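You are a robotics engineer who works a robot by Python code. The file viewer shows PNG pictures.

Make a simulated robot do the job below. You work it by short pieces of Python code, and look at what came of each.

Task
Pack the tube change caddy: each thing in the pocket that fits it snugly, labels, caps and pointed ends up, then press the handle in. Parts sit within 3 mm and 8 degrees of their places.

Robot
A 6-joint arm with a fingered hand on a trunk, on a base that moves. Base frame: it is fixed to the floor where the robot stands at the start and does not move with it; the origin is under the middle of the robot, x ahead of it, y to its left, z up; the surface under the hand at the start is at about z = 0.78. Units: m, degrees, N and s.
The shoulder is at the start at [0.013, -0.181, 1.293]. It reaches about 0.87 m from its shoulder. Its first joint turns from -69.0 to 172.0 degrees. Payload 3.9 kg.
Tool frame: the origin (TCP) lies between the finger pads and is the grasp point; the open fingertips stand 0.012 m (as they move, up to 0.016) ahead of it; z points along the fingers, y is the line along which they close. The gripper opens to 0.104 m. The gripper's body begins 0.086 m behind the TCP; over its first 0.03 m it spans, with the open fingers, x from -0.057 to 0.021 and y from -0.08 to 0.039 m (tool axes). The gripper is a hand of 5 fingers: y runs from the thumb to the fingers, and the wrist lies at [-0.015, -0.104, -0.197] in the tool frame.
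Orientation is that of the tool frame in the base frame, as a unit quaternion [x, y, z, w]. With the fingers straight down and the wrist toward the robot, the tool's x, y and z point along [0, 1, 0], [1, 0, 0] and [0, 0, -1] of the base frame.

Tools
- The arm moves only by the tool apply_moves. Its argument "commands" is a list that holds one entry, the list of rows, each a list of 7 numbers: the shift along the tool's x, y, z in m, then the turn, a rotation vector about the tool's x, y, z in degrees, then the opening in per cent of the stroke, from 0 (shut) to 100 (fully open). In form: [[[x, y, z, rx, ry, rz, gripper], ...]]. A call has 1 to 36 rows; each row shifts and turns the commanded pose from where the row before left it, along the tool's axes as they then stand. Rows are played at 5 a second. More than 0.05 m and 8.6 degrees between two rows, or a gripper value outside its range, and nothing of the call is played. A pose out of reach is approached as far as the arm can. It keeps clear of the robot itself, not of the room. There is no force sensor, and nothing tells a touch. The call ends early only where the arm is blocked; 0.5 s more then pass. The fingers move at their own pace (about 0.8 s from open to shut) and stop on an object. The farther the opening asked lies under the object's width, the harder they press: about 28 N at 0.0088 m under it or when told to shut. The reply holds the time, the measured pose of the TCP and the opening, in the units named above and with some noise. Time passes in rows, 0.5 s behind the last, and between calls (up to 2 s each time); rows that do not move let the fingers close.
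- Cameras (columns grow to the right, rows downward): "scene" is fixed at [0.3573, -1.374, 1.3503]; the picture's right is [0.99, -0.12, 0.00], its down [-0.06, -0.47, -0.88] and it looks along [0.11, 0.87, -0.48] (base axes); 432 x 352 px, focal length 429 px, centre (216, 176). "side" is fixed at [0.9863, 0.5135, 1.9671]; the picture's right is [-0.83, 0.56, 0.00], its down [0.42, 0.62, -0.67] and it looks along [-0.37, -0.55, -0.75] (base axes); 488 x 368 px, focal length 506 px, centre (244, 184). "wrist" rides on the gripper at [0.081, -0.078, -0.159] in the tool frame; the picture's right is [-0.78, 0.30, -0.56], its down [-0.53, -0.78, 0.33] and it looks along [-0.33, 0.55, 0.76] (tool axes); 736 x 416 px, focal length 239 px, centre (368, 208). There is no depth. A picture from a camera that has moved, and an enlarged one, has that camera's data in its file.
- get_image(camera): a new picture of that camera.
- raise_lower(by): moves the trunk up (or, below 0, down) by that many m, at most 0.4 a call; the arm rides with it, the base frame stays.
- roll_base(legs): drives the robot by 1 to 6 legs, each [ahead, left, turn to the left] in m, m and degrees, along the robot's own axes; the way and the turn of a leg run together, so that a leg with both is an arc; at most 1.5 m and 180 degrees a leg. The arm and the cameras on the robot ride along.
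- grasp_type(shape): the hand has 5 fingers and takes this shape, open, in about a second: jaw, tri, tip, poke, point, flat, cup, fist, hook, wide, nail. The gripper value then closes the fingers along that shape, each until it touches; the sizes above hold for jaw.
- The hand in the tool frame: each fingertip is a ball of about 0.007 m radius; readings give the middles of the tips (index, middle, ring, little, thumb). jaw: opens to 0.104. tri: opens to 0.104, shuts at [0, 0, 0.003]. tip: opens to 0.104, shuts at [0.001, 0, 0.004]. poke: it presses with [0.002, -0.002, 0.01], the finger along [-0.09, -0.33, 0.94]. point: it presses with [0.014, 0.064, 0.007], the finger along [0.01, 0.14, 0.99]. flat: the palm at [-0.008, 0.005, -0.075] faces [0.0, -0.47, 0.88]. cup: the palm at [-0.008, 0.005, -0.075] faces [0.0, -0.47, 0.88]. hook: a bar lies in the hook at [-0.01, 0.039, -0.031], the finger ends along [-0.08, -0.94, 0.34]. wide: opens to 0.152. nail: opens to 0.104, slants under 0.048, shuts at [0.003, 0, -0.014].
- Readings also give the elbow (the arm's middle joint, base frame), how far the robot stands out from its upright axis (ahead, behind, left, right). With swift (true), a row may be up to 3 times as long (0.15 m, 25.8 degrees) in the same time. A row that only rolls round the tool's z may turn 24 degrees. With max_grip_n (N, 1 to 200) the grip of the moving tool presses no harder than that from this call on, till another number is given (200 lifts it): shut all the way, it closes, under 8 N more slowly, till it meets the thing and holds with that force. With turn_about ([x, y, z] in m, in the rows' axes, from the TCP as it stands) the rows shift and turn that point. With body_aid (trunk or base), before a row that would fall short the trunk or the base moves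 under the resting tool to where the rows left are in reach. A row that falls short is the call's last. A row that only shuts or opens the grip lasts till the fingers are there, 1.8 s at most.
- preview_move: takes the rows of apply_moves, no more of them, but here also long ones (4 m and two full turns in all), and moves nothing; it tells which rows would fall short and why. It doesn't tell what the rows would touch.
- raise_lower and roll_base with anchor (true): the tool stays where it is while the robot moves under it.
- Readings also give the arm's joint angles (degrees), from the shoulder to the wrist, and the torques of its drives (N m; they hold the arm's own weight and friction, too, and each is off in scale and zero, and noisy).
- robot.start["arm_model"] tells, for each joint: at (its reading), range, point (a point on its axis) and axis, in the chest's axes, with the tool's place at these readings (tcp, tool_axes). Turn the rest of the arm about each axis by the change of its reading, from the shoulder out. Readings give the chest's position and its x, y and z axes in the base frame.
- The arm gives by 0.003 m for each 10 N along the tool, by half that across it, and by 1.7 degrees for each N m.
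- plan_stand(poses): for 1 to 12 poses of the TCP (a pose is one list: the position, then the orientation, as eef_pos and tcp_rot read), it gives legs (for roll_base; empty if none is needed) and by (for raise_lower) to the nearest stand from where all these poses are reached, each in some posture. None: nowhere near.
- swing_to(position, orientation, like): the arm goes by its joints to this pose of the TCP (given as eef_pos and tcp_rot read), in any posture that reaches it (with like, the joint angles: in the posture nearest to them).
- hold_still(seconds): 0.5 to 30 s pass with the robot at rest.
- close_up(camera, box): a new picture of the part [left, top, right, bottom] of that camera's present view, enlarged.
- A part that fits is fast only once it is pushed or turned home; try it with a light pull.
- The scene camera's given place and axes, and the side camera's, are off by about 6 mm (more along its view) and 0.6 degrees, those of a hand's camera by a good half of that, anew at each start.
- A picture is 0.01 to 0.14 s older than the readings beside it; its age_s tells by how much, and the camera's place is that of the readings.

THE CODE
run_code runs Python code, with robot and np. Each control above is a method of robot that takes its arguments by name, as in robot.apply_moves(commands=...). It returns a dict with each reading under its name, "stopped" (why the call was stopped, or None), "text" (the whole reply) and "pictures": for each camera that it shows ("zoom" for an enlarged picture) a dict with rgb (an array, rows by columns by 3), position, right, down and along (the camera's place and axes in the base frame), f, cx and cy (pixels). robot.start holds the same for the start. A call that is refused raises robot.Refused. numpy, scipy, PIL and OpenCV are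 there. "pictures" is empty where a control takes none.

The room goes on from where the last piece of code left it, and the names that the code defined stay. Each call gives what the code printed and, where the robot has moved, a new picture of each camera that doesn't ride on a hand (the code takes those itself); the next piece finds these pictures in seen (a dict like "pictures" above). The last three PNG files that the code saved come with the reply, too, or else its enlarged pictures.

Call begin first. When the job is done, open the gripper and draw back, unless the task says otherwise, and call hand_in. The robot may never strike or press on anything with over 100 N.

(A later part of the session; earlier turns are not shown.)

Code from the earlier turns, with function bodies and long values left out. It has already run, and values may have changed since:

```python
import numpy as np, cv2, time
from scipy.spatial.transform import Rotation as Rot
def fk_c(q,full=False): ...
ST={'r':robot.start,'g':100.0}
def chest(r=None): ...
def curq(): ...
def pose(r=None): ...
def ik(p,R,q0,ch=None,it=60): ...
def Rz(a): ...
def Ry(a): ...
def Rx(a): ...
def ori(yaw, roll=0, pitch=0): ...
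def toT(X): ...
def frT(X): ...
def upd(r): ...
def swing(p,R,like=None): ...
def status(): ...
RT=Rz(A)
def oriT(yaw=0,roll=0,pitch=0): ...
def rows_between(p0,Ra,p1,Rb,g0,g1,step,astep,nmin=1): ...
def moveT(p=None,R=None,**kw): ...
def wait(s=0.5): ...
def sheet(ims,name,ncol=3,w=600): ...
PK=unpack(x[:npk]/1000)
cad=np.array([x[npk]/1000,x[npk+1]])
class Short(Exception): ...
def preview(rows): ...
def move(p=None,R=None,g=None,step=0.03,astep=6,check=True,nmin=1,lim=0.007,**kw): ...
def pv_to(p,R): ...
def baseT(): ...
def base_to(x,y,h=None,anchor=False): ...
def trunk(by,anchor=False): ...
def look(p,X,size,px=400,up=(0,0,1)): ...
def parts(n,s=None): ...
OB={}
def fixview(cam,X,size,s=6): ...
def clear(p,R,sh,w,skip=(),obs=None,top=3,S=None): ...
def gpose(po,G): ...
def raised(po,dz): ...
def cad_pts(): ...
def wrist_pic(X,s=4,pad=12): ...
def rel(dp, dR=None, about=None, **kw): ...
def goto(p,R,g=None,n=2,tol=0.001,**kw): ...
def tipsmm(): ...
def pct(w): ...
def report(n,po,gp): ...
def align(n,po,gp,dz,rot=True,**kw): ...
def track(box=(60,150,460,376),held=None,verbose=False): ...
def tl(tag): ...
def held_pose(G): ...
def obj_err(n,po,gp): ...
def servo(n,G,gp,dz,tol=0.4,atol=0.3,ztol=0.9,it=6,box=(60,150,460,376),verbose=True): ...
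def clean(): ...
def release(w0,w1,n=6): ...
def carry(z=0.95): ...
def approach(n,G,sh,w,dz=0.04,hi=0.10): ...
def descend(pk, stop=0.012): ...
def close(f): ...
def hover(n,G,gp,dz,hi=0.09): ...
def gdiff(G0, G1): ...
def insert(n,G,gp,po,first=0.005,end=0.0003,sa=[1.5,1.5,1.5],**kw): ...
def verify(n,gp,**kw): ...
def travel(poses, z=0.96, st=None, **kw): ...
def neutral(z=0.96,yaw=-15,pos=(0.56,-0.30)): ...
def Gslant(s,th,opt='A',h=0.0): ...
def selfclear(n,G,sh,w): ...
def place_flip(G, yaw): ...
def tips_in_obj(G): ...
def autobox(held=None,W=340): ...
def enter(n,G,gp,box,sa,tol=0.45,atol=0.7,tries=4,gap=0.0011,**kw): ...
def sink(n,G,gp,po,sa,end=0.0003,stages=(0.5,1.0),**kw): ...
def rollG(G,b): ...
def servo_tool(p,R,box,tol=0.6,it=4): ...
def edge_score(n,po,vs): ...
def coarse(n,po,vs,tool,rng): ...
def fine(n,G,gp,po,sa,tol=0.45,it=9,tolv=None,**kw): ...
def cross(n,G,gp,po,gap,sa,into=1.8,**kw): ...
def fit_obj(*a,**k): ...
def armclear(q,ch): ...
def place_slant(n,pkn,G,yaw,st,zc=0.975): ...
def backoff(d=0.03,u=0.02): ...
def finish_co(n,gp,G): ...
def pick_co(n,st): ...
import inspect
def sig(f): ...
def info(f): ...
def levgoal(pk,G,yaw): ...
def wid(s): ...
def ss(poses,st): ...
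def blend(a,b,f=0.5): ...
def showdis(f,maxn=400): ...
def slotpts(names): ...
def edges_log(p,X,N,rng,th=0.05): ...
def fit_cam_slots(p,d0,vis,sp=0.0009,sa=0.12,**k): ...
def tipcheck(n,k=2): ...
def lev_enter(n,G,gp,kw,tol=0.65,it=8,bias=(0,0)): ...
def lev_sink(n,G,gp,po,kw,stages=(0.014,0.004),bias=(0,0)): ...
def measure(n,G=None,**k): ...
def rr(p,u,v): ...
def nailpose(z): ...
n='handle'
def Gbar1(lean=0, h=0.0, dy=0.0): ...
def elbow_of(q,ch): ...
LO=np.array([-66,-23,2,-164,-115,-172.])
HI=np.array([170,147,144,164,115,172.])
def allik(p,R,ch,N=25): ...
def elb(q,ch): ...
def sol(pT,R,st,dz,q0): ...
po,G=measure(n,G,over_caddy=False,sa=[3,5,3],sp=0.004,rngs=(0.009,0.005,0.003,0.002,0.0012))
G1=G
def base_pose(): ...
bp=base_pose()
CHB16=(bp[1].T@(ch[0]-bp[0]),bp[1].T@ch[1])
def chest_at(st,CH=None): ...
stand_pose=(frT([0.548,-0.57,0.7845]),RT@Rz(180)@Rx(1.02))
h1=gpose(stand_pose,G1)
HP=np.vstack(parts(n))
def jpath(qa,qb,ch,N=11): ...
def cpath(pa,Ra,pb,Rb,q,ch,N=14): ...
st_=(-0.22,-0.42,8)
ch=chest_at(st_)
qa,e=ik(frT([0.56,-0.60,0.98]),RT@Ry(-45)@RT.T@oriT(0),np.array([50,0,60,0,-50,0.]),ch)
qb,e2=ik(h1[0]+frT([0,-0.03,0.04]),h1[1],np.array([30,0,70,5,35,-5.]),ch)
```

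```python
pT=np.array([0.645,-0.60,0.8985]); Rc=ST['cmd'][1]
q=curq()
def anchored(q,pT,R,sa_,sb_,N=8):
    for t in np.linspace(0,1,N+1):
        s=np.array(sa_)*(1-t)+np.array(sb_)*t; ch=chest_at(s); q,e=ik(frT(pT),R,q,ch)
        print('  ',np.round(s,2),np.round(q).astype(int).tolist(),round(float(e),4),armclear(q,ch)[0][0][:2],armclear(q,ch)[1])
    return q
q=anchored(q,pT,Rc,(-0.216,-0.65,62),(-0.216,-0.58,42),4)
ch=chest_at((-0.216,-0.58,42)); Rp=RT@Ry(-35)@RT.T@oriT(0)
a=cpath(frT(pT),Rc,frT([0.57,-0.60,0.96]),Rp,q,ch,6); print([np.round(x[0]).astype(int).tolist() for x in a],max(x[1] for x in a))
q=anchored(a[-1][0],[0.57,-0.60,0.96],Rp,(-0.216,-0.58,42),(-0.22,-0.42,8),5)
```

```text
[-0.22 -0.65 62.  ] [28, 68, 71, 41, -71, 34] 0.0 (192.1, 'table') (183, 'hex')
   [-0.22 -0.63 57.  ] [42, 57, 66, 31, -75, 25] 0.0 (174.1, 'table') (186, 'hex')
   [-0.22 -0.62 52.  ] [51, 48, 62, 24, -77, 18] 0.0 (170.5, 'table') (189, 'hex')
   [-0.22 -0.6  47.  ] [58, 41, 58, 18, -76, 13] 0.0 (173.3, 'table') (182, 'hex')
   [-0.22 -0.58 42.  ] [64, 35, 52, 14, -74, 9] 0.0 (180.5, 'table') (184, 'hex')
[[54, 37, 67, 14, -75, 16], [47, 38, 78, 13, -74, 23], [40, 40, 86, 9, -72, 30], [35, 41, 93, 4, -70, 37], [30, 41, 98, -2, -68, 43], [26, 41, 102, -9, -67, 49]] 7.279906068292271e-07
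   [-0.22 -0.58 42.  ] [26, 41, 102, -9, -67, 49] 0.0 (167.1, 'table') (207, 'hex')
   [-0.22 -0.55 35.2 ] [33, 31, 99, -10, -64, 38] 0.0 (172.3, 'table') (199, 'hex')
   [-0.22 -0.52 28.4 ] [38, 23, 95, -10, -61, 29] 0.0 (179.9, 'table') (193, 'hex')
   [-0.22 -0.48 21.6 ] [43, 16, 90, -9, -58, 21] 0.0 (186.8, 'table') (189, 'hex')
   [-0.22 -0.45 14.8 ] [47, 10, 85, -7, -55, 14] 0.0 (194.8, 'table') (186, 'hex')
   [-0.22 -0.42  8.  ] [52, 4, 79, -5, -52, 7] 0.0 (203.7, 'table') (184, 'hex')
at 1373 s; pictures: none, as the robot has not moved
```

```python
base_to(0.05,-0.645,62); status()
base_to(-0.216,-0.65,62); status()
base_to(-0.216,-0.58,42,anchor=True); status(); print(baseT())
po,G=measure(n,G1,over_caddy=False,sa=[3,4,3],sp=0.004,rngs=(0.007,0.004,0.002,0.0012))
print(gdiff(G1,G),tips_in_obj(G),ST['r']['gripper_width'])
```

```text
t 1376.2 T-pos [ 0.9131 -0.5915  0.8986] w 0.0145 q [ 26.2  69.3  72.3  42.7 -70.5  36.4] base [-0.1445, -0.6319, 44.7] trunk [-0.237, 0.221]
t 1379.3 T-pos [ 0.6445 -0.5904  0.898 ] w 0.0144 q [ 26.1  69.3  72.4  42.7 -70.5  36.4] base [-0.4023, -0.5521, 45.0] trunk [-0.237, 0.221]
t 1381.2 T-pos [ 0.6447 -0.5917  0.8984] w 0.0145 q [  7.9  82.3  75.4  56.5 -59.3  44.8] base [-0.3927, -0.5304, 44.8] trunk [-0.237, 0.221]
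[-0.2145 -0.6241 62.35  ]
(array([-1.8699,  0.2431, -0.2733]), array([-0.0794, -0.8832, -0.6979])) [[-1.4, -8.7, 146.3], [-0.2, -1.8, 113.6]] 0.0145
at 1382 s; pictures: scene, side, m.png
```

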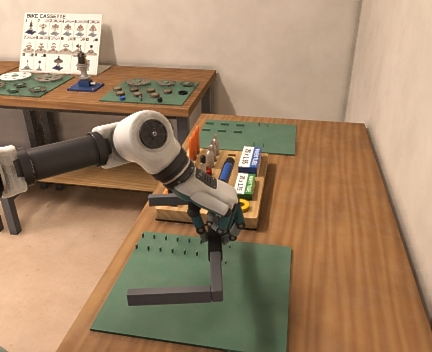

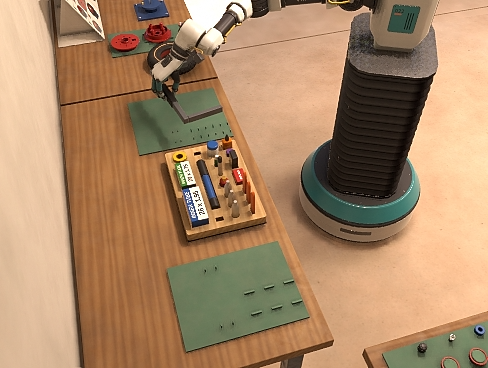

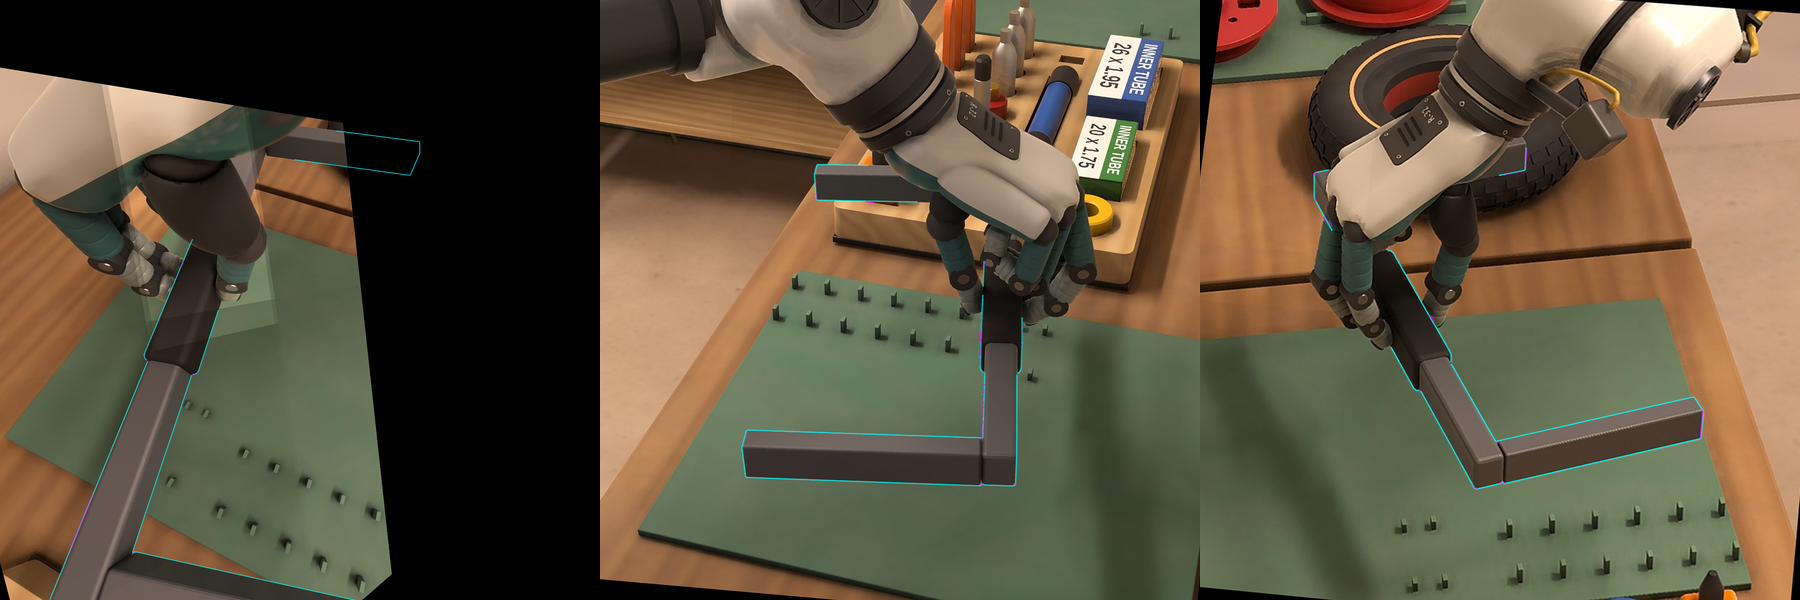

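```python
def turn_anchor(hd):
    b=baseT(); base_to(b[0],b[1],hd,anchor=True); status(); print('  base',baseT())
print(toT(ST['cmd'][0]))
turn_anchor(44)
base_to(-0.216,-0.58,baseT()[2],anchor=True); status(); print(baseT())
moveT([0.57,-0.60,0.96],Rp,step=0.015,astep=4); status()
turn_anchor(28)
base_to(-0.218,-0.50,baseT()[2],anchor=True); status()
turn_anchor(14)
base_to(-0.22,-0.42,baseT()[2],anchor=True); status()
turn_anchor(8)
print(ST['r']['gripper_width'],tipsmm())
```

```text
[ 0.6447 -0.5917  0.8984]
t 1385.4 T-pos [ 0.6442 -0.5998  0.8986] w 0.0146 q [ 63.9  32.5  53.1  10.6 -75.5  12.3] base [-0.3938, -0.5294, 26.4] trunk [-0.237, 0.221]
  base [-0.2158 -0.6235 43.95  ]
t 1387.6 T-pos [ 0.6447 -0.5994  0.8984] w 0.0136 q [ 60.   38.   57.1  16.7 -76.5  11.2] base [-0.3776, -0.4888, 26.5] trunk [-0.237, 0.221]
[-0.2126 -0.5799 44.05  ]
t 1390.1 T-pos [ 0.571  -0.5979  0.9592] w 0.014 q [ 22.1  46.  103.6  -7.6 -67.8  53.7] base [-0.3776, -0.4888, 26.5] trunk [-0.237, 0.221]
t 1393.3 T-pos [ 0.5707 -0.5994  0.9611] w 0.0143 q [ 43.5  10.5  90.3 -20.4 -60.2  25.5] base [-0.3784, -0.4927, 10.1] trunk [-0.237, 0.221]
  base [-0.2122 -0.5839 27.65  ]
t 1396.3 T-pos [ 0.5696 -0.5975  0.9587] w 0.0143 q [ 38.   25.2  94.8  -7.3 -59.9  28.4] base [-0.3636, -0.4058, 10.5] trunk [-0.237, 0.221]
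t 1399.3 T-pos [ 0.5702 -0.5955  0.9608] w 0.0143 q [ 49.8   1.7  82.1 -14.3 -53.7  13.6] base [-0.3636, -0.4058, -3.8] trunk [-0.237, 0.221]
  base [-0.2243 -0.4966 13.75  ]
t 1402.3 T-pos [ 0.5693 -0.5999  0.9609] w 0.0142 q [ 46.8  12.9  86.6  -2.5 -55.   12.4] base [-0.3368, -0.335, -3.8] trunk [-0.237, 0.221]
t 1404.2 T-pos [ 0.5694 -0.6005  0.9609] w 0.0142 q [ 51.    4.1  81.   -5.  -52.7   7.5] base [-0.3371, -0.3355, -9.6] trunk [-0.237, 0.221]
  base [-0.2202 -0.4215  7.95  ]
0.0142 [[9.2, 12.7, 3.9], [-8.9, 14.3, 2.7], [-25.0, -3.5, -65.6], [-37.2, -6.6, -70.0], [0.3, -19.1, 3.4]]
at 1404 s; pictures: scene, side
```

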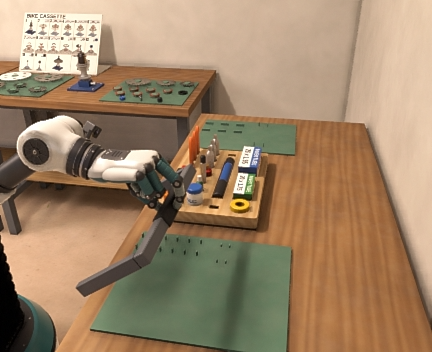

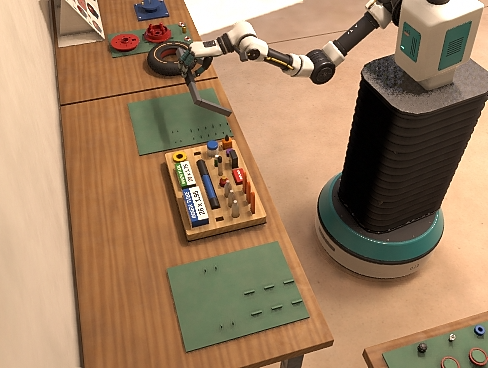

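```python
ch=chest(); q=curq()
Rp2=RT@Ry(-60)@RT.T@oriT(0)
qa,e=ik(frT([0.555,-0.60,0.975]),Rp2,q,ch)
pB=h1[0]+frT([0,-0.025,0.06]); qb,e2=ik(pB,h1[1],np.array([37,3,69,13,29,-13.]),ch)
print(np.round(qa),e,np.round(qb),e2)
for o in jpath(qa,qb,ch,6): print(o)
moveT([0.555,-0.60,0.975],Rp2,step=0.015,astep=3); status()
r=swing(pB,h1[1],like=qb); wait(0.5); status()
po,G=measure(n,G1,over_caddy=False,sa=[3,4,3],sp=0.004,rngs=(0.008,0.004,0.002,0.0012))
print(gdiff(G1,G),tips_in_obj(G),ST['r']['gripper_width']); report(n,po,stand_pose)
```

```text
[ 39.   4.  83. -19. -19.  21.] 8.728395808676715e-07 [ 36.   3.  73.  15.  25. -16.] 1.7865094250577445e-06
([0.555, -0.6, 0.975], [0.483, -0.75, 0.851], [0.571, -0.454, 0.987], (139.7, 'table'))
([0.559, -0.584, 0.975], [0.487, -0.74, 0.843], [0.584, -0.438, 0.989], (125.8, 'table'))
([0.559, -0.575, 0.976], [0.496, -0.733, 0.838], [0.589, -0.429, 0.992], (112.2, 'table'))
([0.557, -0.573, 0.978], [0.508, -0.731, 0.837], [0.586, -0.427, 0.994], (96.9, 'table'))
([0.552, -0.578, 0.979], [0.522, -0.733, 0.839], [0.576, -0.432, 0.993], (76.6, 'table'))
([0.545, -0.592, 0.977], [0.536, -0.742, 0.842], [0.56, -0.446, 0.987], (57.9, 'table'))
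t 1407.1 T-pos [ 0.5548 -0.6011  0.9728] w 0.0142 q [ 38.5   4.1  84.2 -19.1 -19.5  20.8] base [-0.3371, -0.3355, -9.6] trunk [-0.237, 0.221]
Traceback (most recent call last):
  File "code181", line 8, in <module>
    r=swing(pB,h1[1],like=qb); wait(0.5); status()
Refused: it found no way there; nothing moved
at 1407 s; pictures: scene, side
```

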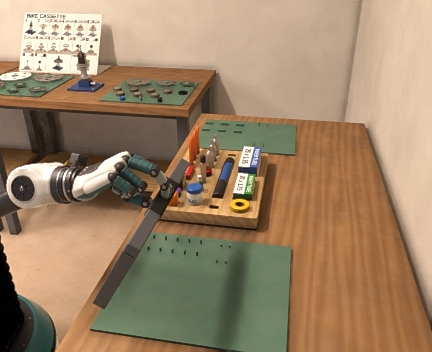

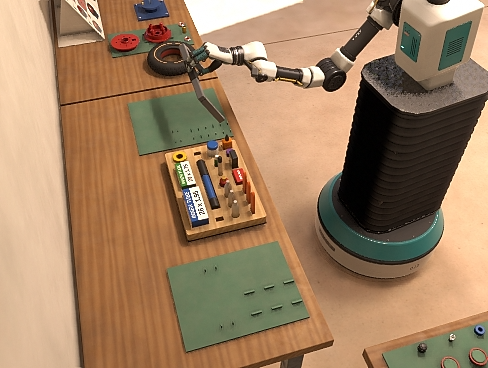

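```python
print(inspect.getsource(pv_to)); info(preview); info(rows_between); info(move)
def rows_from(poses,g):
    p0,R0=ST['cmd']; rows=[]
    for p,R in poses:
        rows.append([float(x) for x in np.r_[R0.T@(p-p0),np.degrees(Rot.from_matrix(R0.T@R).as_rotvec())]]+[g]); p0,R0=p,R
    return rows
def fkw(q,ch): pp,RR=fk_c(q); return ch[0]+ch[1]@pp,ch[1]@RR
qa=curq(); ch=chest()
print(ST['g'])
poses=[fkw(qa+(qb-qa)*t,ch) for t in np.linspace(0,1,17)[1:]]
rows=rows_from(poses,ST['g']); print(np.round(rows,3)[:3])
r=robot.preview_move(commands=[rows]); print(r['text'][:1200])
print(pv_to(pB,h1[1]))
```

```text
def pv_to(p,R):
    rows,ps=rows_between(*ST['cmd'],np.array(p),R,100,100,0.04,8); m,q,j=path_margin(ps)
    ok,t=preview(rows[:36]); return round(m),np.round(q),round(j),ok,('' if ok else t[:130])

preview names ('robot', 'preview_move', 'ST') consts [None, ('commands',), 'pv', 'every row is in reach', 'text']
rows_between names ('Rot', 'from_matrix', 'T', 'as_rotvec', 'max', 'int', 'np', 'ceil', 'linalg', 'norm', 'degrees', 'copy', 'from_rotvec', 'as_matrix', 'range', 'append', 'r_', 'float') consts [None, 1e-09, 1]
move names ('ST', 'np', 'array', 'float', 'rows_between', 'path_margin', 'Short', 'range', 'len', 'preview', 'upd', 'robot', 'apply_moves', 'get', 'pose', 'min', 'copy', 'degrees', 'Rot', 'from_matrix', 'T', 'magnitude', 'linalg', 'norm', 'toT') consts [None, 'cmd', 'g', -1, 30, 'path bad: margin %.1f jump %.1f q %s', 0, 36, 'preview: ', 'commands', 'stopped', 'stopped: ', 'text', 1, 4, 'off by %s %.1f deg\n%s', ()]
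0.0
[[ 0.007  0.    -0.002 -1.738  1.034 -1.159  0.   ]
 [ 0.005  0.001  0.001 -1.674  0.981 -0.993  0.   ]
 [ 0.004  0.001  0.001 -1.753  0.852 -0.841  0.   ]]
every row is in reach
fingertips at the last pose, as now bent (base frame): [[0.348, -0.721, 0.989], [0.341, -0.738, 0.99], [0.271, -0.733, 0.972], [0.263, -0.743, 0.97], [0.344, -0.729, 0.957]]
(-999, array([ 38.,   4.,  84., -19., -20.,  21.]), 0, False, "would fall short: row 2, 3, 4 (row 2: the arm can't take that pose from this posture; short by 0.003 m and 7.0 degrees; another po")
at 1407 s; pictures: scene, side
```

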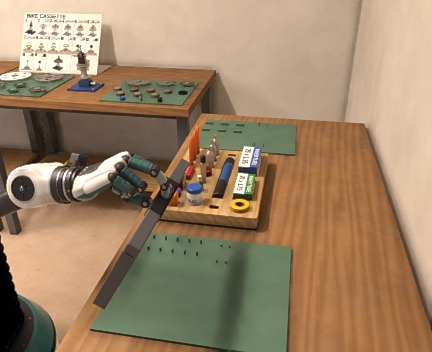

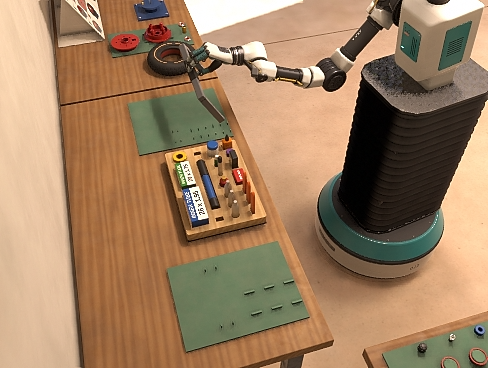

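```python
def play(poses,g=None):
    g=ST['g'] if g is None else g
    rows=rows_from(poses,g); ok,t=preview(rows)
    if not ok: raise Short(t[:300])
    r=robot.apply_moves(commands=[rows]); upd(r); ST['cmd']=(poses[-1][0].copy(),poses[-1][1].copy())
    print(r['stopped'], r['text'][:200] if r['stopped'] else '')
    p,R=pose(); print('err',np.round(toT(p-poses[-1][0])*1000,1),round(np.degrees(Rot.from_matrix(R.T@poses[-1][1]).magnitude()),2))
play(poses); wait(0.5); status()
po,G=measure(n,G1,over_caddy=False,sa=[3,4,3],sp=0.004,rngs=(0.008,0.004,0.002,0.0012))
print(gdiff(G1,G),tips_in_obj(G),ST['r']['gripper_width']); report(n,po,stand_pose)
```

```text
None 
err [-0.3  1.6 -0.2] 0.23
t 1411.8 T-pos [ 0.5446 -0.5902  0.9774] w 0.0139 q [ 36.    2.5  74.2  14.9  24.5 -16. ] base [-0.3371, -0.3355, -9.6] trunk [-0.237, 0.221]
(array([-1.026 , -0.1656, -0.0828]), array([ 0.1006, -0.4193, -0.5059])) [[-1.0, -10.8, 147.3], [-0.4, -0.9, 114.0]] 0.0139
handle origin off [  0.1  -24.98  59.55] far end off [  0.55 -23.43  59.52] rot [-0.63  0.18 -0.32]
at 1412 s; pictures: scene, side, m.png
```

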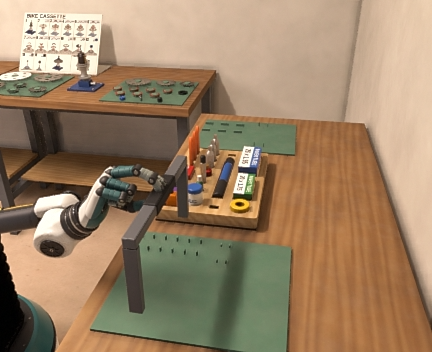

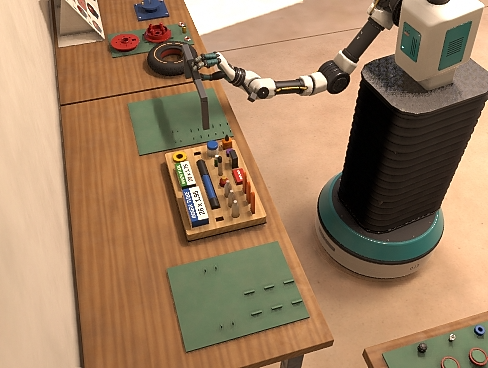

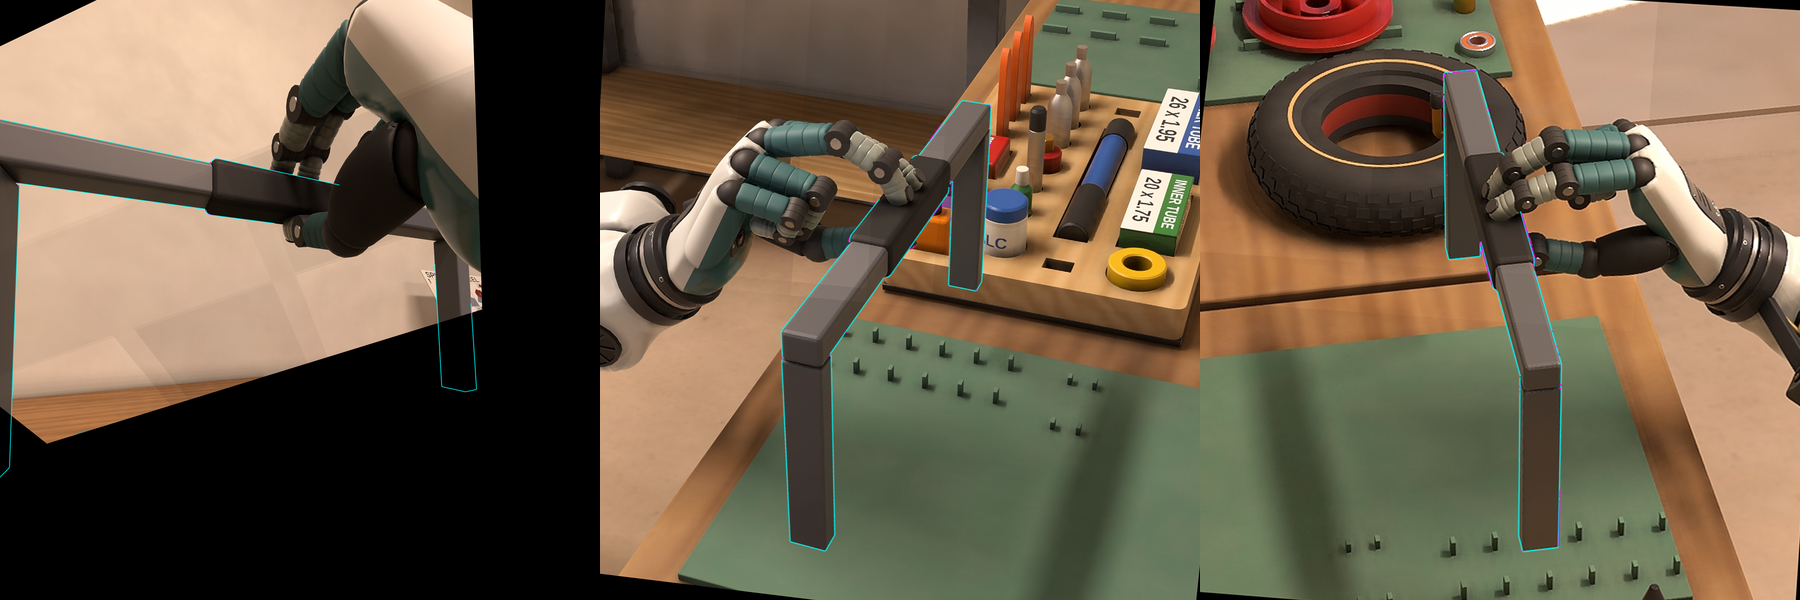

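```python
G1=G
align(n,po,stand_pose,0.035,rot=True,step=0.008); wait(0.5)
po,G=measure(n,G1,over_caddy=False,sa=[2,2,2],sp=0.002,out=None); report(n,po,stand_pose)
align(n,po,stand_pose,0.012,rot=True,step=0.005); wait(0.5); status()
po,G=measure(n,G,over_caddy=False,sa=[2,2,2],sp=0.002); report(n,po,stand_pose)
p,R=ST['tool']; wr=p+R@[-0.015,-0.104,-0.197]; print(toT(wr),armclear(curq(),chest()))
sheet([fixview('scene',wr+frT([0.04,0,-0.02]),0.12)['rgb'],fixview('side',wr+frT([0.04,0,-0.02]),0.12)['rgb']],'f.png',2,800)
```

```text
handle origin off [-1.66 -1.89 33.25] far end off [-1.8  -1.81 33.24] rot [-0.03 -0.05  0.11]
t 1416.9 T-pos [ 0.5461 -0.5656  0.9302] w 0.0135 q [ 36.8  -0.5  63.9  10.2  34.3 -13.1] base [-0.3371, -0.3355, -9.6] trunk [-0.237, 0.221]
handle origin off [-2.52 -4.92 14.82] far end off [ 1.61 -0.4  14.6 ] rot [-1.81  1.71  1.22]
[ 0.3493 -0.5831  0.8269] ([(28.0, 'table', 'arm'), (50.7, 'matR', 'arm')], (142, 'oil'))
at 1417 s; pictures: scene, side, m.png, f.png
```

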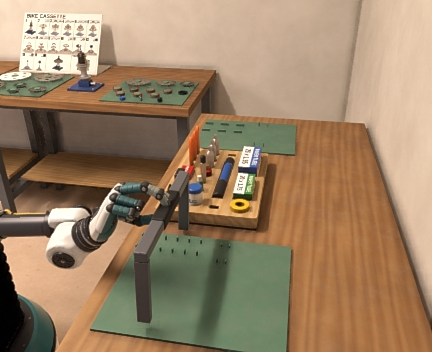

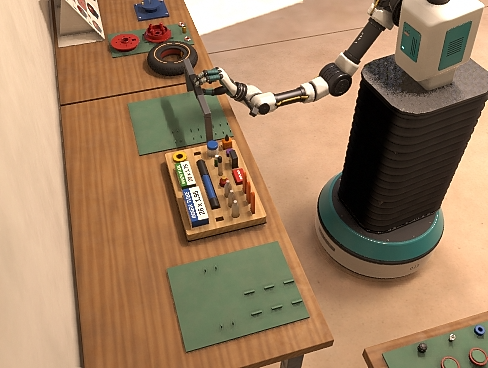

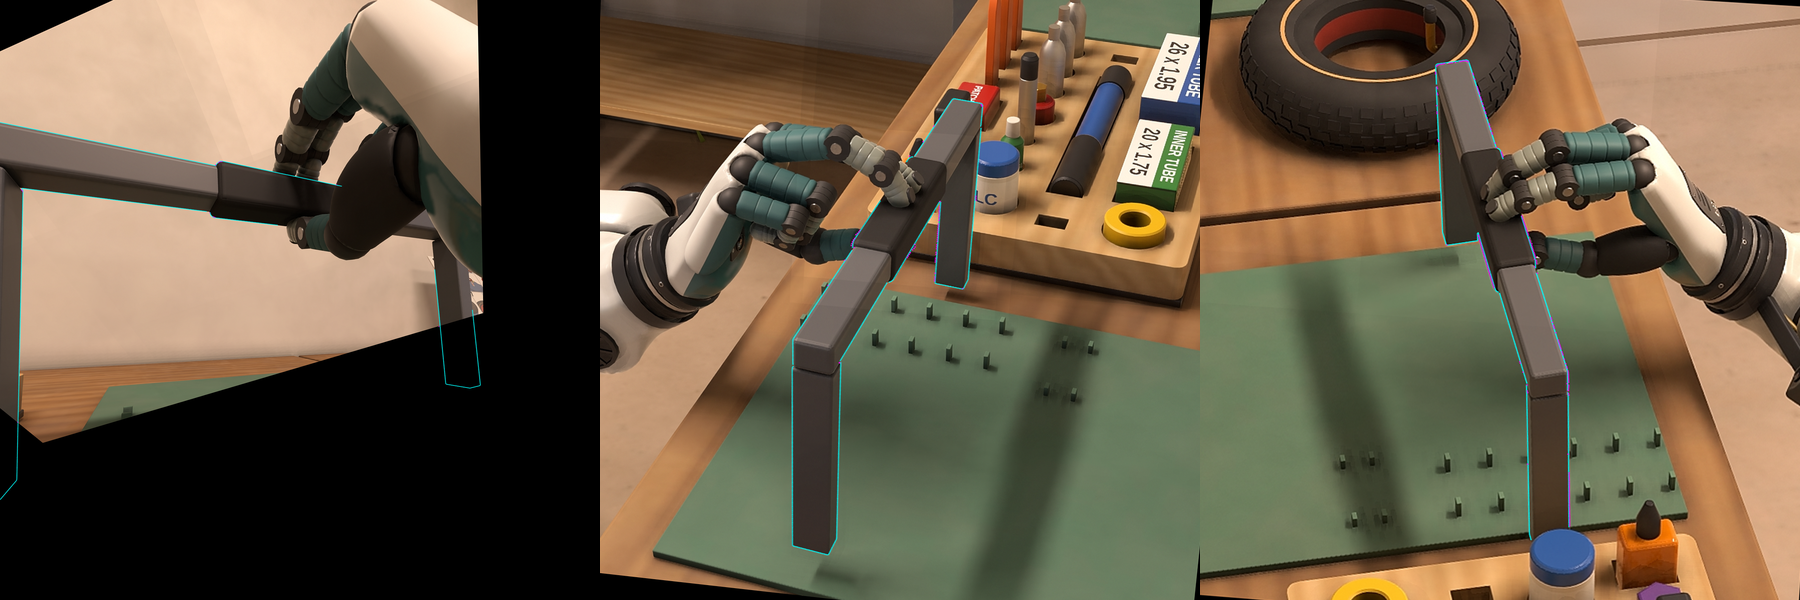

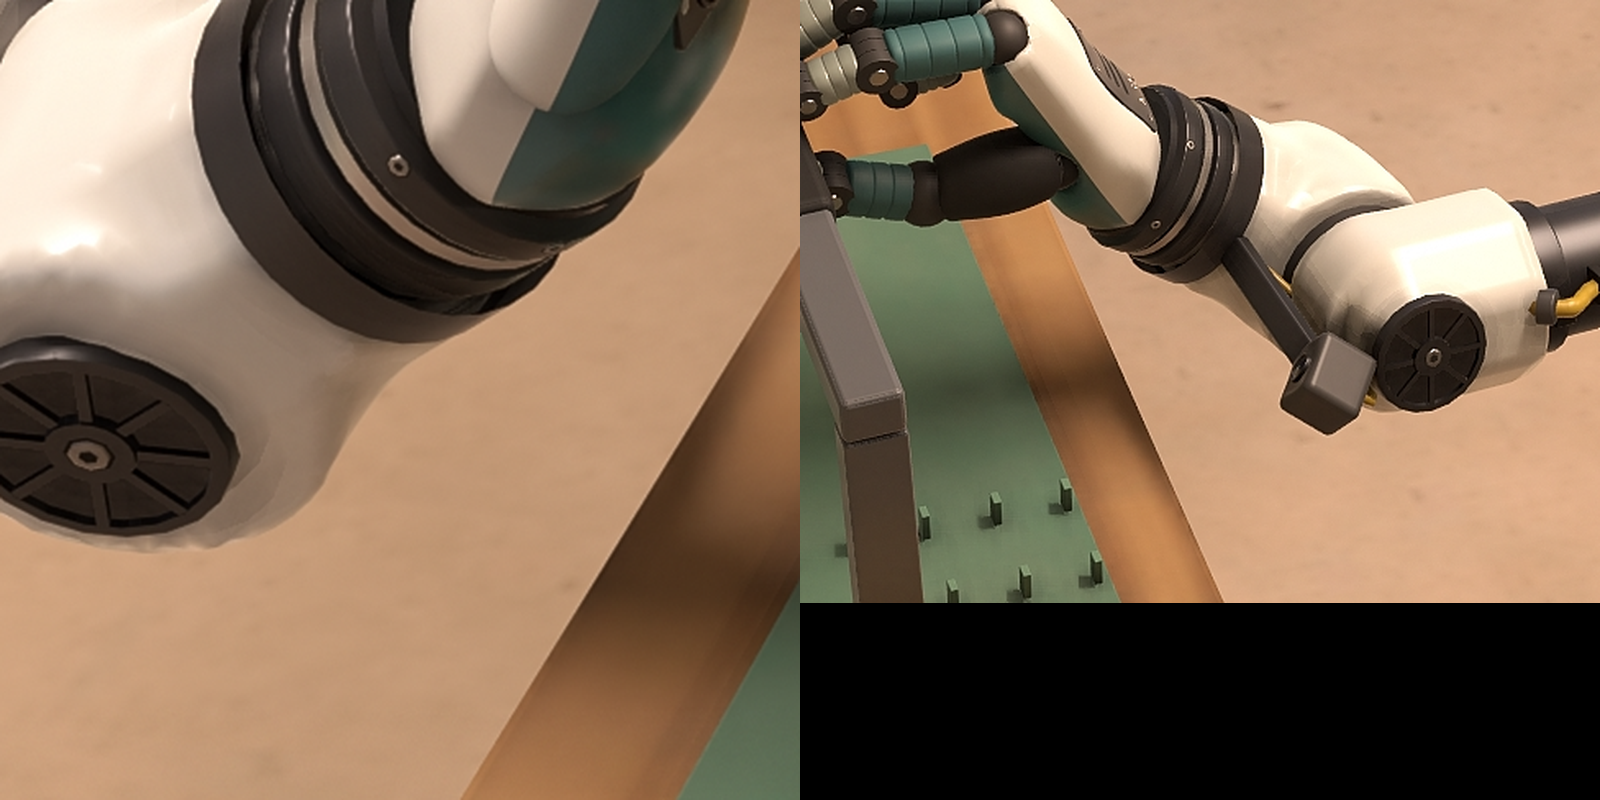

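```python
align(n,po,stand_pose,0.006,rot=True,step=0.004); wait(0.5)
po,G=measure(n,G,over_caddy=False,sa=[2,2,2],sp=0.002,out=None); report(n,po,stand_pose)
align(n,po,stand_pose,-0.0015,rot=True,step=0.0015,check=False); wait(0.5)
po,G=measure(n,G,over_caddy=False,sa=[2,2,2],sp=0.002); report(n,po,stand_pose); print(tips_in_obj(G),tipsmm())
for y in [-0.14,0.14]: print(toT(po[0]+po[1]@[0,y,0])*1000)
print(toT(ST['cmd'][0])*1000,toT(ST['tool'][0])*1000)
ims=[]
for y in [-0.14,0.14]:
    c=po[0]+po[1]@[0,y,0.005]; ims.append(look(fixview('scene',c,0.02),c,0.06,450)['rgb'])
sheet(ims,'f.png',2,450)
```

```text
handle origin off [1.36 3.49 4.52] far end off [ 0.59 -1.24  4.53] rot [ 1.91 -0.31 -0.13]
handle origin off [ 0.18  0.27 -1.02] far end off [-0.07  0.85 -1.04] rot [-0.23 -0.1  -0.06]
[[0.0, -11.2, 144.4], [0.0, -2.0, 112.5]] [[9.8, 12.5, 3.0], [-7.8, 14.0, 3.8], [-25.0, -3.5, -65.6], [-37.2, -6.6, -70.0], [-0.4, -19.1, 2.4]]
[ 548.3372 -429.7617  780.4161]
[ 548.0262 -709.6946  786.5365]
[ 544.3027 -564.7101  916.8919] [ 545.1224 -565.0111  914.9899]
at 1422 s; pictures: scene, side, m.png, f.png
```

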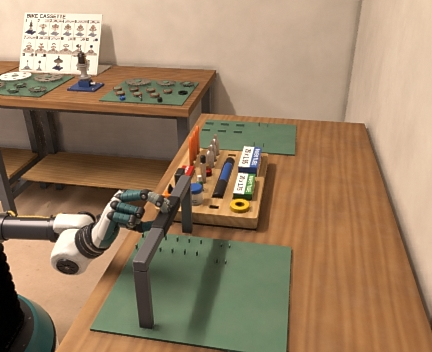

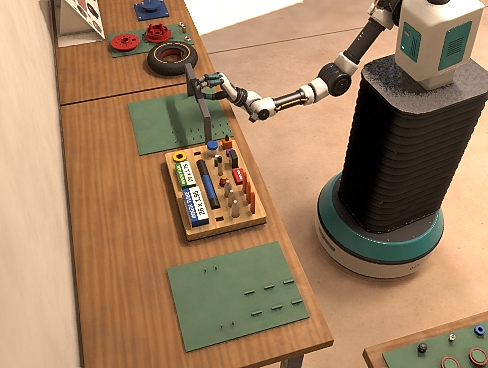

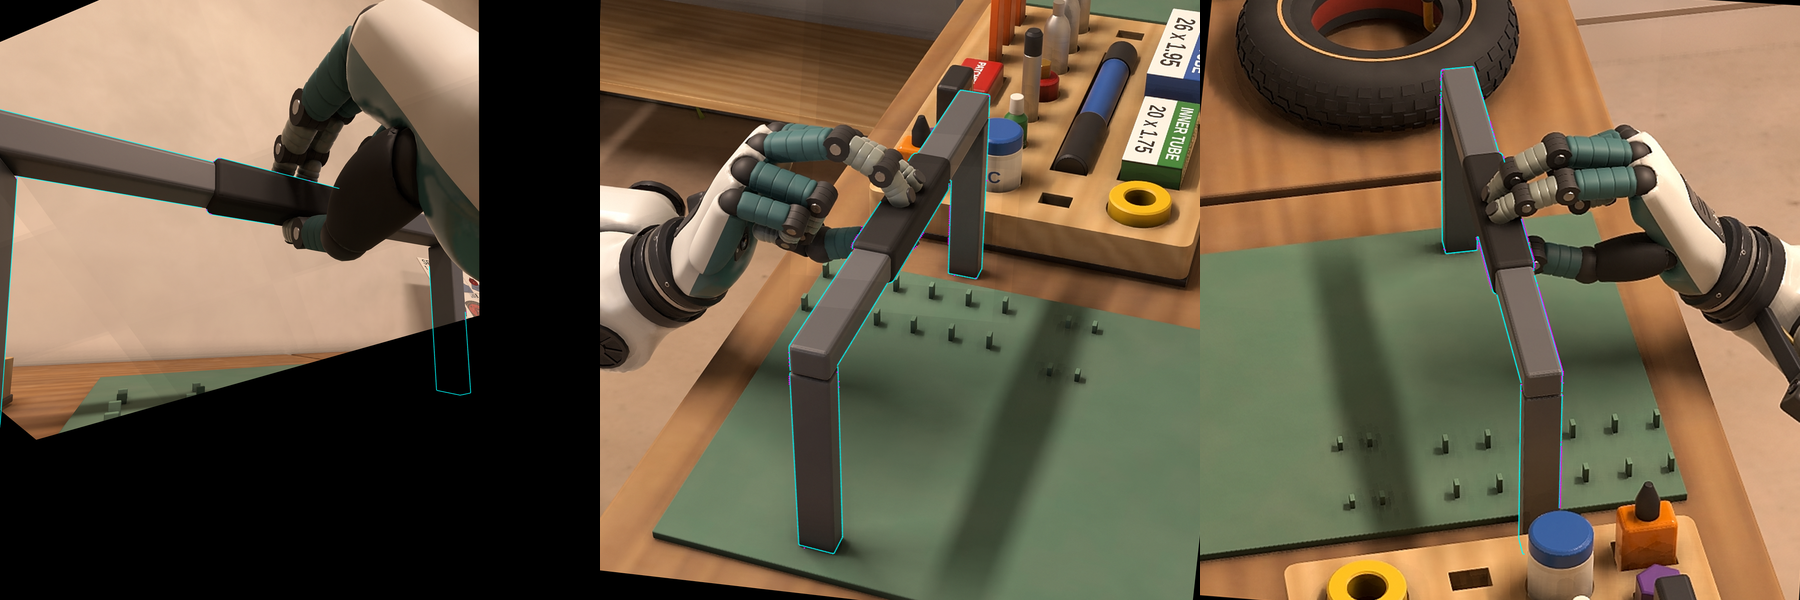

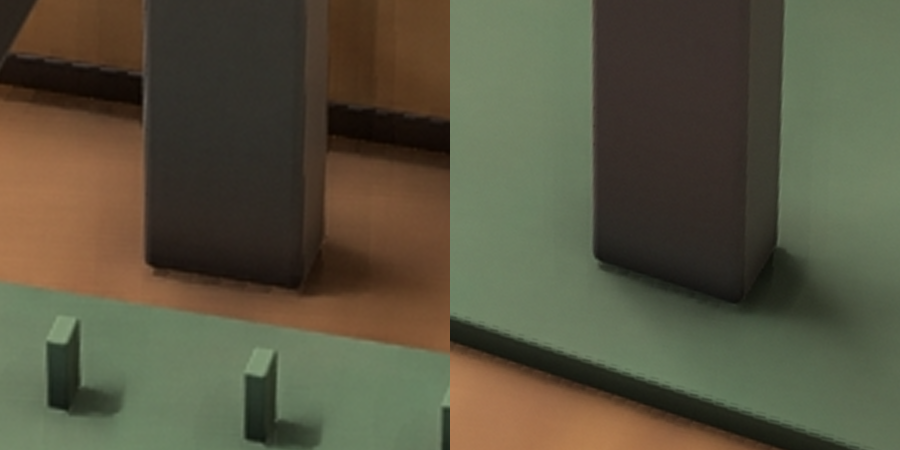

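```python
rel([0,0,-0.0012],check=False); wait(0.5)
po,G=measure(n,G,over_caddy=False,sa=[2,2,2],sp=0.002,out=None); report(n,po,stand_pose)
OB[n]=po
p,R=ST['cmd']
rows=[[0,-0.0002,0,0,0,0,pct(w)] for w in np.linspace(0.008,0.026,10)]+[[0,0,0,0,0,0,pct(0.026)]]*2
upd(robot.apply_moves(commands=[rows])); ST['g']=pct(0.026); ST['cmd']=(p+R@[0,-0.002,0],R)
po,_=measure(n,None,over_caddy=False,sa=[2,2,2],sp=0.002,out=None); report(n,po,stand_pose); OB[n]=po; print(tipsmm())
release(0.026,0.046,7)
po,_=measure(n,None,over_caddy=False,sa=[2,2,2],sp=0.002); report(n,po,stand_pose); OB[n]=po; print(tipsmm())
tp=ST['tool']; Gx=(po[1].T@(tp[0]-po[0]),po[1].T@tp[1]); print(tips_in_obj(Gx),selfclear(n,Gx,'tri',0.046))
```

```text
handle origin off [ 0.17  0.38 -1.07] far end off [-0.08  0.94 -1.08] rot [-0.23 -0.1  -0.06]
handle origin off [ 0.31  0.39 -1.4 ] far end off [ 0.05  0.91 -1.41] rot [-0.21 -0.1  -0.07]
[[9.2, 21.3, 4.1], [-7.7, 20.8, 4.6], [-24.9, -5.9, -60.8], [-36.5, -6.1, -66.0], [0.4, -21.3, 3.9]]
handle origin off [ 0.36  0.4  -1.47] far end off [ 0.01  0.88 -1.48] rot [-0.2  -0.14 -0.07]
[[8.8, 30.2, 2.5], [-8.2, 30.6, 3.9], [-24.3, -6.7, -56.6], [-36.1, -8.1, -62.1], [-0.1, -31.1, 3.0]]
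[[1.1, -10.9, 158.4], [-0.7, -4.0, 96.8]] (14.0, 'f3')
at 1430 s; pictures: scene, side, m.png
```

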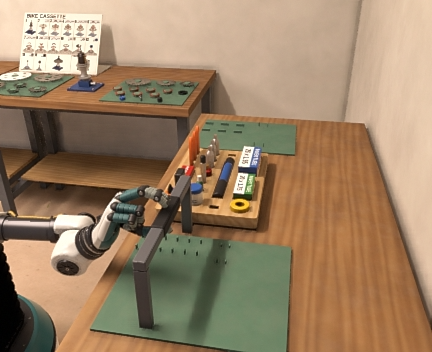

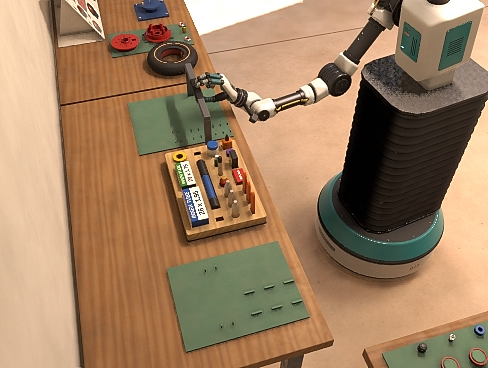

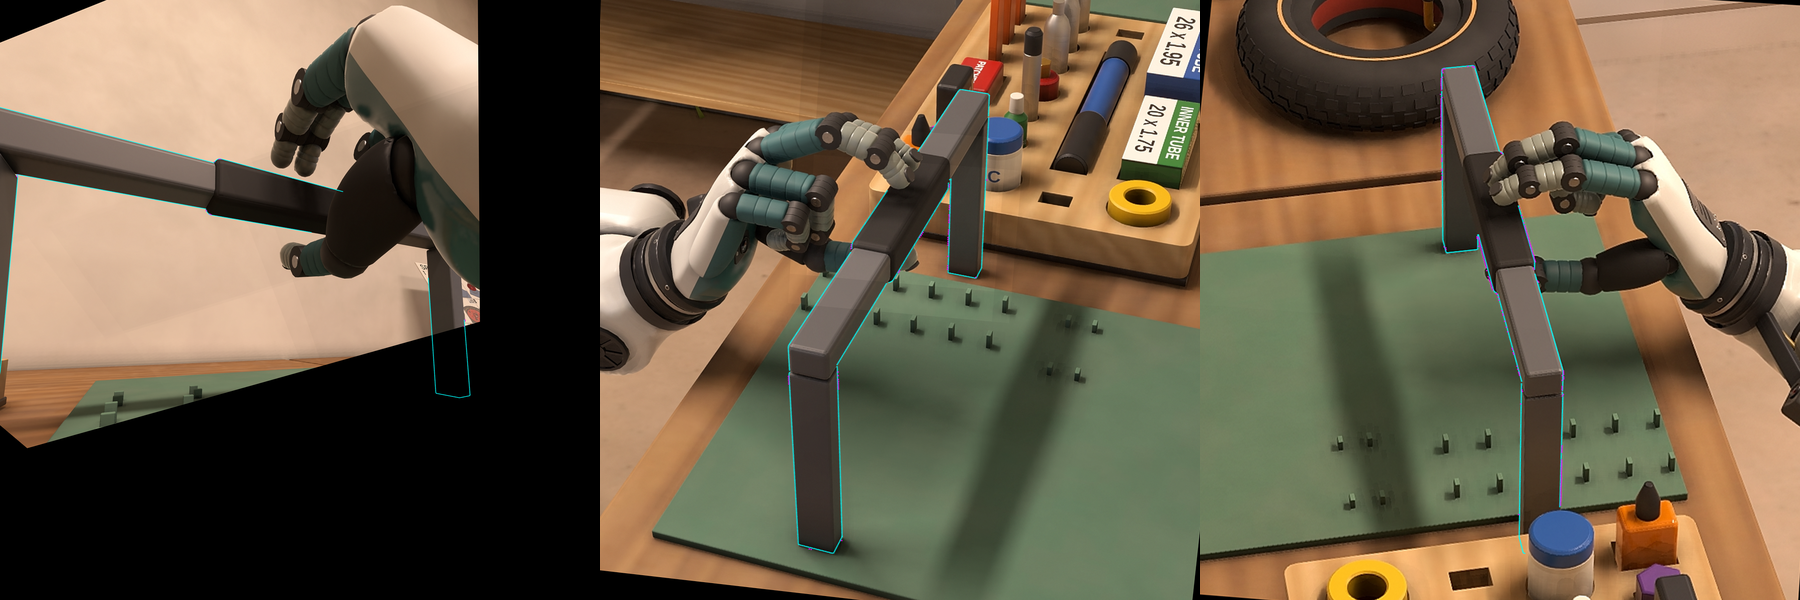

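```python
rel([0,0,0.003],check=False)
rel(frT([-0.065,0,0.002]),step=0.008); status()
ch=chest(); qa=curq()
qb,e=ik(frT([0.47,-0.57,1.01]),RT@Ry(-45)@RT.T@oriT(0),np.array([46,4,85,-7,-43,9.]),ch); print(np.round(qb),e)
poses=[fkw(qa+(qb-qa)*t,ch) for t in np.linspace(0,1,21)[1:]]
cl=[clear(p,R,'tri',0.046,top=1)[0] for p,R in poses]; print(cl[::2],min(cl))
print([np.round(toT(p),3).tolist() for p,R in poses[::4]])
if min(cl)[0]>15:
    play(poses); status()
    trunk(0.16); status(); print(ST['r']['chest axes'])
```

```text
t 1432.5 T-pos [ 0.4805 -0.5646  0.9173] w 0.0457 q [ 24.3  -2.3  79.5  10.6  32.9 -16.3] base [-0.3371, -0.3355, -9.6] trunk [-0.237, 0.221]
[ 38.  -3. 109. -12. -58.   5.] 1.0608746637973181e-05
[(40.4, 'handle', 't4'), (30.7, 'handle', 't4'), (24.7, 'handle', 't4'), (23.4, 'handle', 't4'), (26.8, 'handle', 't4'), (35.6, 'handle', 't4'), (46.2, 'handle', 't4'), (58.5, 'handle', 't4'), (72.6, 'handle', 't4'), (88.4, 'handle', 't4')] (23.0, 'handle', 't4')
[[0.485, -0.558, 0.927], [0.505, -0.54, 0.951], [0.513, -0.534, 0.971], [0.508, -0.539, 0.988], [0.491, -0.555, 1.002]]
None 
err [-0.1 -0.2 -1. ] 0.3
t 1437.0 T-pos [ 0.4699 -0.5701  1.009 ] w 0.0457 q [ 37.9  -3.6 109.6 -12.  -57.9   4.5] base [-0.3371, -0.3355, -9.6] trunk [-0.237, 0.221]
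t 1440.0 T-pos [ 0.4715 -0.5715  1.1676] w 0.0457 q [ 34.3  -3.  101.7 -12.3 -53.6   6.1] base [-0.3371, -0.3355, -9.6] trunk [-0.397, 0.061]
[[0.9859, -0.1667, -0.0124], [0.1667, 0.986, 0.002], [0.0119, -0.004, 0.9999]]
at 1440 s; pictures: scene, side
```

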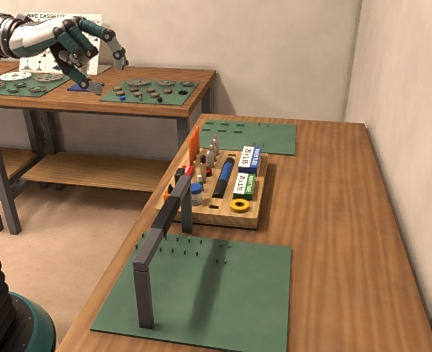

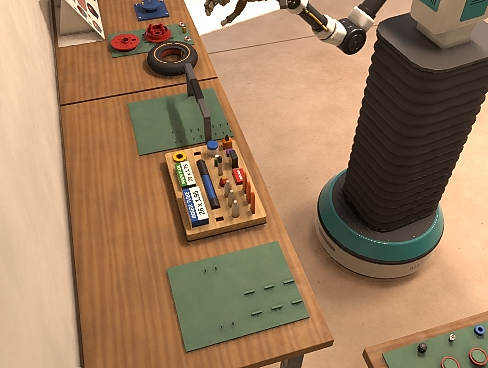

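```python
print((RT.T@OB[n][1]).round(3))
G=(np.array([0,0,0.1335]),Rz(180)@ori(0)); pk=gpose(OB[n],G); print(toT(pk[0]),(RT.T@pk[1]).round(2))
cL=frT(np.r_[PK['sockL']['p'][:2],cad[0]]); cR=frT(np.r_[PK['sockR']['p'][:2],cad[0]]); print(np.linalg.norm(cL-cR),PK['sockL'],PK['sockR'],cad)
yv=(cR-cL)/np.linalg.norm(cR-cL); Rg=np.c_[np.cross(yv,[0,0,1]),yv,[0,0,1]]
gp=((cL+cR)/2-[0,0,0.026],Rg); print((RT.T@Rg).round(4))
h=gpose(gp,G); print(clear(h[0],h[1],'tri',0.045,skip=(n,),top=3),selfclear(n,G,'tri',0.016),selfclear(n,G,'tri',0.045))
for st in [(-0.13,-0.35,10),(-0.1,-0.4,15),(-0.1,-0.35,5)]: print(st,ss([pk,raised(pk,0.12)],st))
for st in [(-0.08,0.0,12),(-0.05,-0.05,10),(-0.08,-0.05,18),(-0.05,-0.1,15)]: print(st,ss([h,raised(h,0.04),raised(h,0.1)],st))
moveT([0.46,-0.57,1.05],oriT(0),astep=5); status()
base_to(-0.12,-0.38,12); status()
approach(n,G,'tri',0.048,dz=0.04); status()
po,_=measure(n,None,over_caddy=False,sa=[1,1,1],sp=0.002); report(n,po,OB[n])
```

```text
[[-1.    -0.001 -0.002]
 [ 0.001 -1.     0.021]
 [-0.002  0.021  1.   ]]
[ 0.548  -0.5668  0.9165] [[ 0.    1.    0.  ]
 [ 1.   -0.   -0.02]
 [-0.02  0.   -1.  ]]
0.28000010449622115 {'t': 'r', 'p': array([ 0.5988, -0.0923,  0.0228,  0.0148])} {'t': 'r', 'p': array([ 0.5997, -0.3723,  0.0227,  0.0147])} [0.8163 0.1809]
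[[-1.      0.0031  0.    ]
 [-0.0031 -1.      0.    ]
 [ 0.      0.      1.    ]]
[(33.6, 'gauge', 't4'), (46.5, 'co3', 't4'), (54.2, 'levB', 't4')] (7.3, 'f0') (15.0, 'f3')
(-0.13, -0.35, 10) (28.0, [[38, 10, 69, 3, -70, 6], [46, 11, 79, 4, -87, 6]])
(-0.1, -0.4, 15) (21.2, [[29, 10, 84, 0, -76, 13], [38, 11, 92, 1, -94, 11]])
(-0.1, -0.35, 5) (25.0, [[36, 4, 74, 0, -72, 3], [44, 4, 83, 0, -89, 3]])
(-0.08, 0.0, 12) (29.2, [[36, 15, 72, 9, -71, 7], [38, 16, 76, 9, -77, 7], [43, 17, 80, 10, -86, 7]])
(-0.05, -0.05, 10) (24.1, [[33, 6, 79, 0, -75, 8], [35, 7, 83, 1, -81, 8], [40, 7, 87, 1, -90, 7]])
(-0.08, -0.05, 18) (26.3, [[31, 17, 79, 7, -74, 14], [33, 18, 83, 7, -80, 14], [38, 19, 87, 8, -89, 14]])
(-0.05, -0.1, 15) (21.0, [[30, 6, 83, -3, -77, 13], [33, 6, 87, -3, -83, 13], [38, 6, 90, -2, -92, 12]])
t 1442.3 T-pos [ 0.4594 -0.5696  1.0505] w 0.0457 q [ 49.5  -0.5  76.1  -5.1 -88.4   6.7] base [-0.3371, -0.3355, -9.6] trunk [-0.397, 0.061]
t 1445.2 T-pos [ 0.5678 -0.4818  1.0517] w 0.0457 q [ 49.4  -0.5  76.2  -5.2 -88.3   6.7] base [-0.2288, -0.326, -5.8] trunk [-0.396, 0.061]
clear [(116.9, 'tabc3_1f', 't0'), (117.2, 'tabc3_1n', 't0'), (118.3, 'matR', 't4')]
t 1449.2 T-pos [ 0.5472 -0.5655  0.9555] w 0.0477 q [ 36.2   8.7  79.9   0.7 -78.9   8.6] base [-0.2287, -0.326, -5.8] trunk [-0.396, 0.061]
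handle origin off [ 0.88 -0.89  2.02] far end off [ 1.11 -0.91  2.02] rot [0.01 0.09 0.04]
at 1450 s; pictures: scene, side, m.png
```

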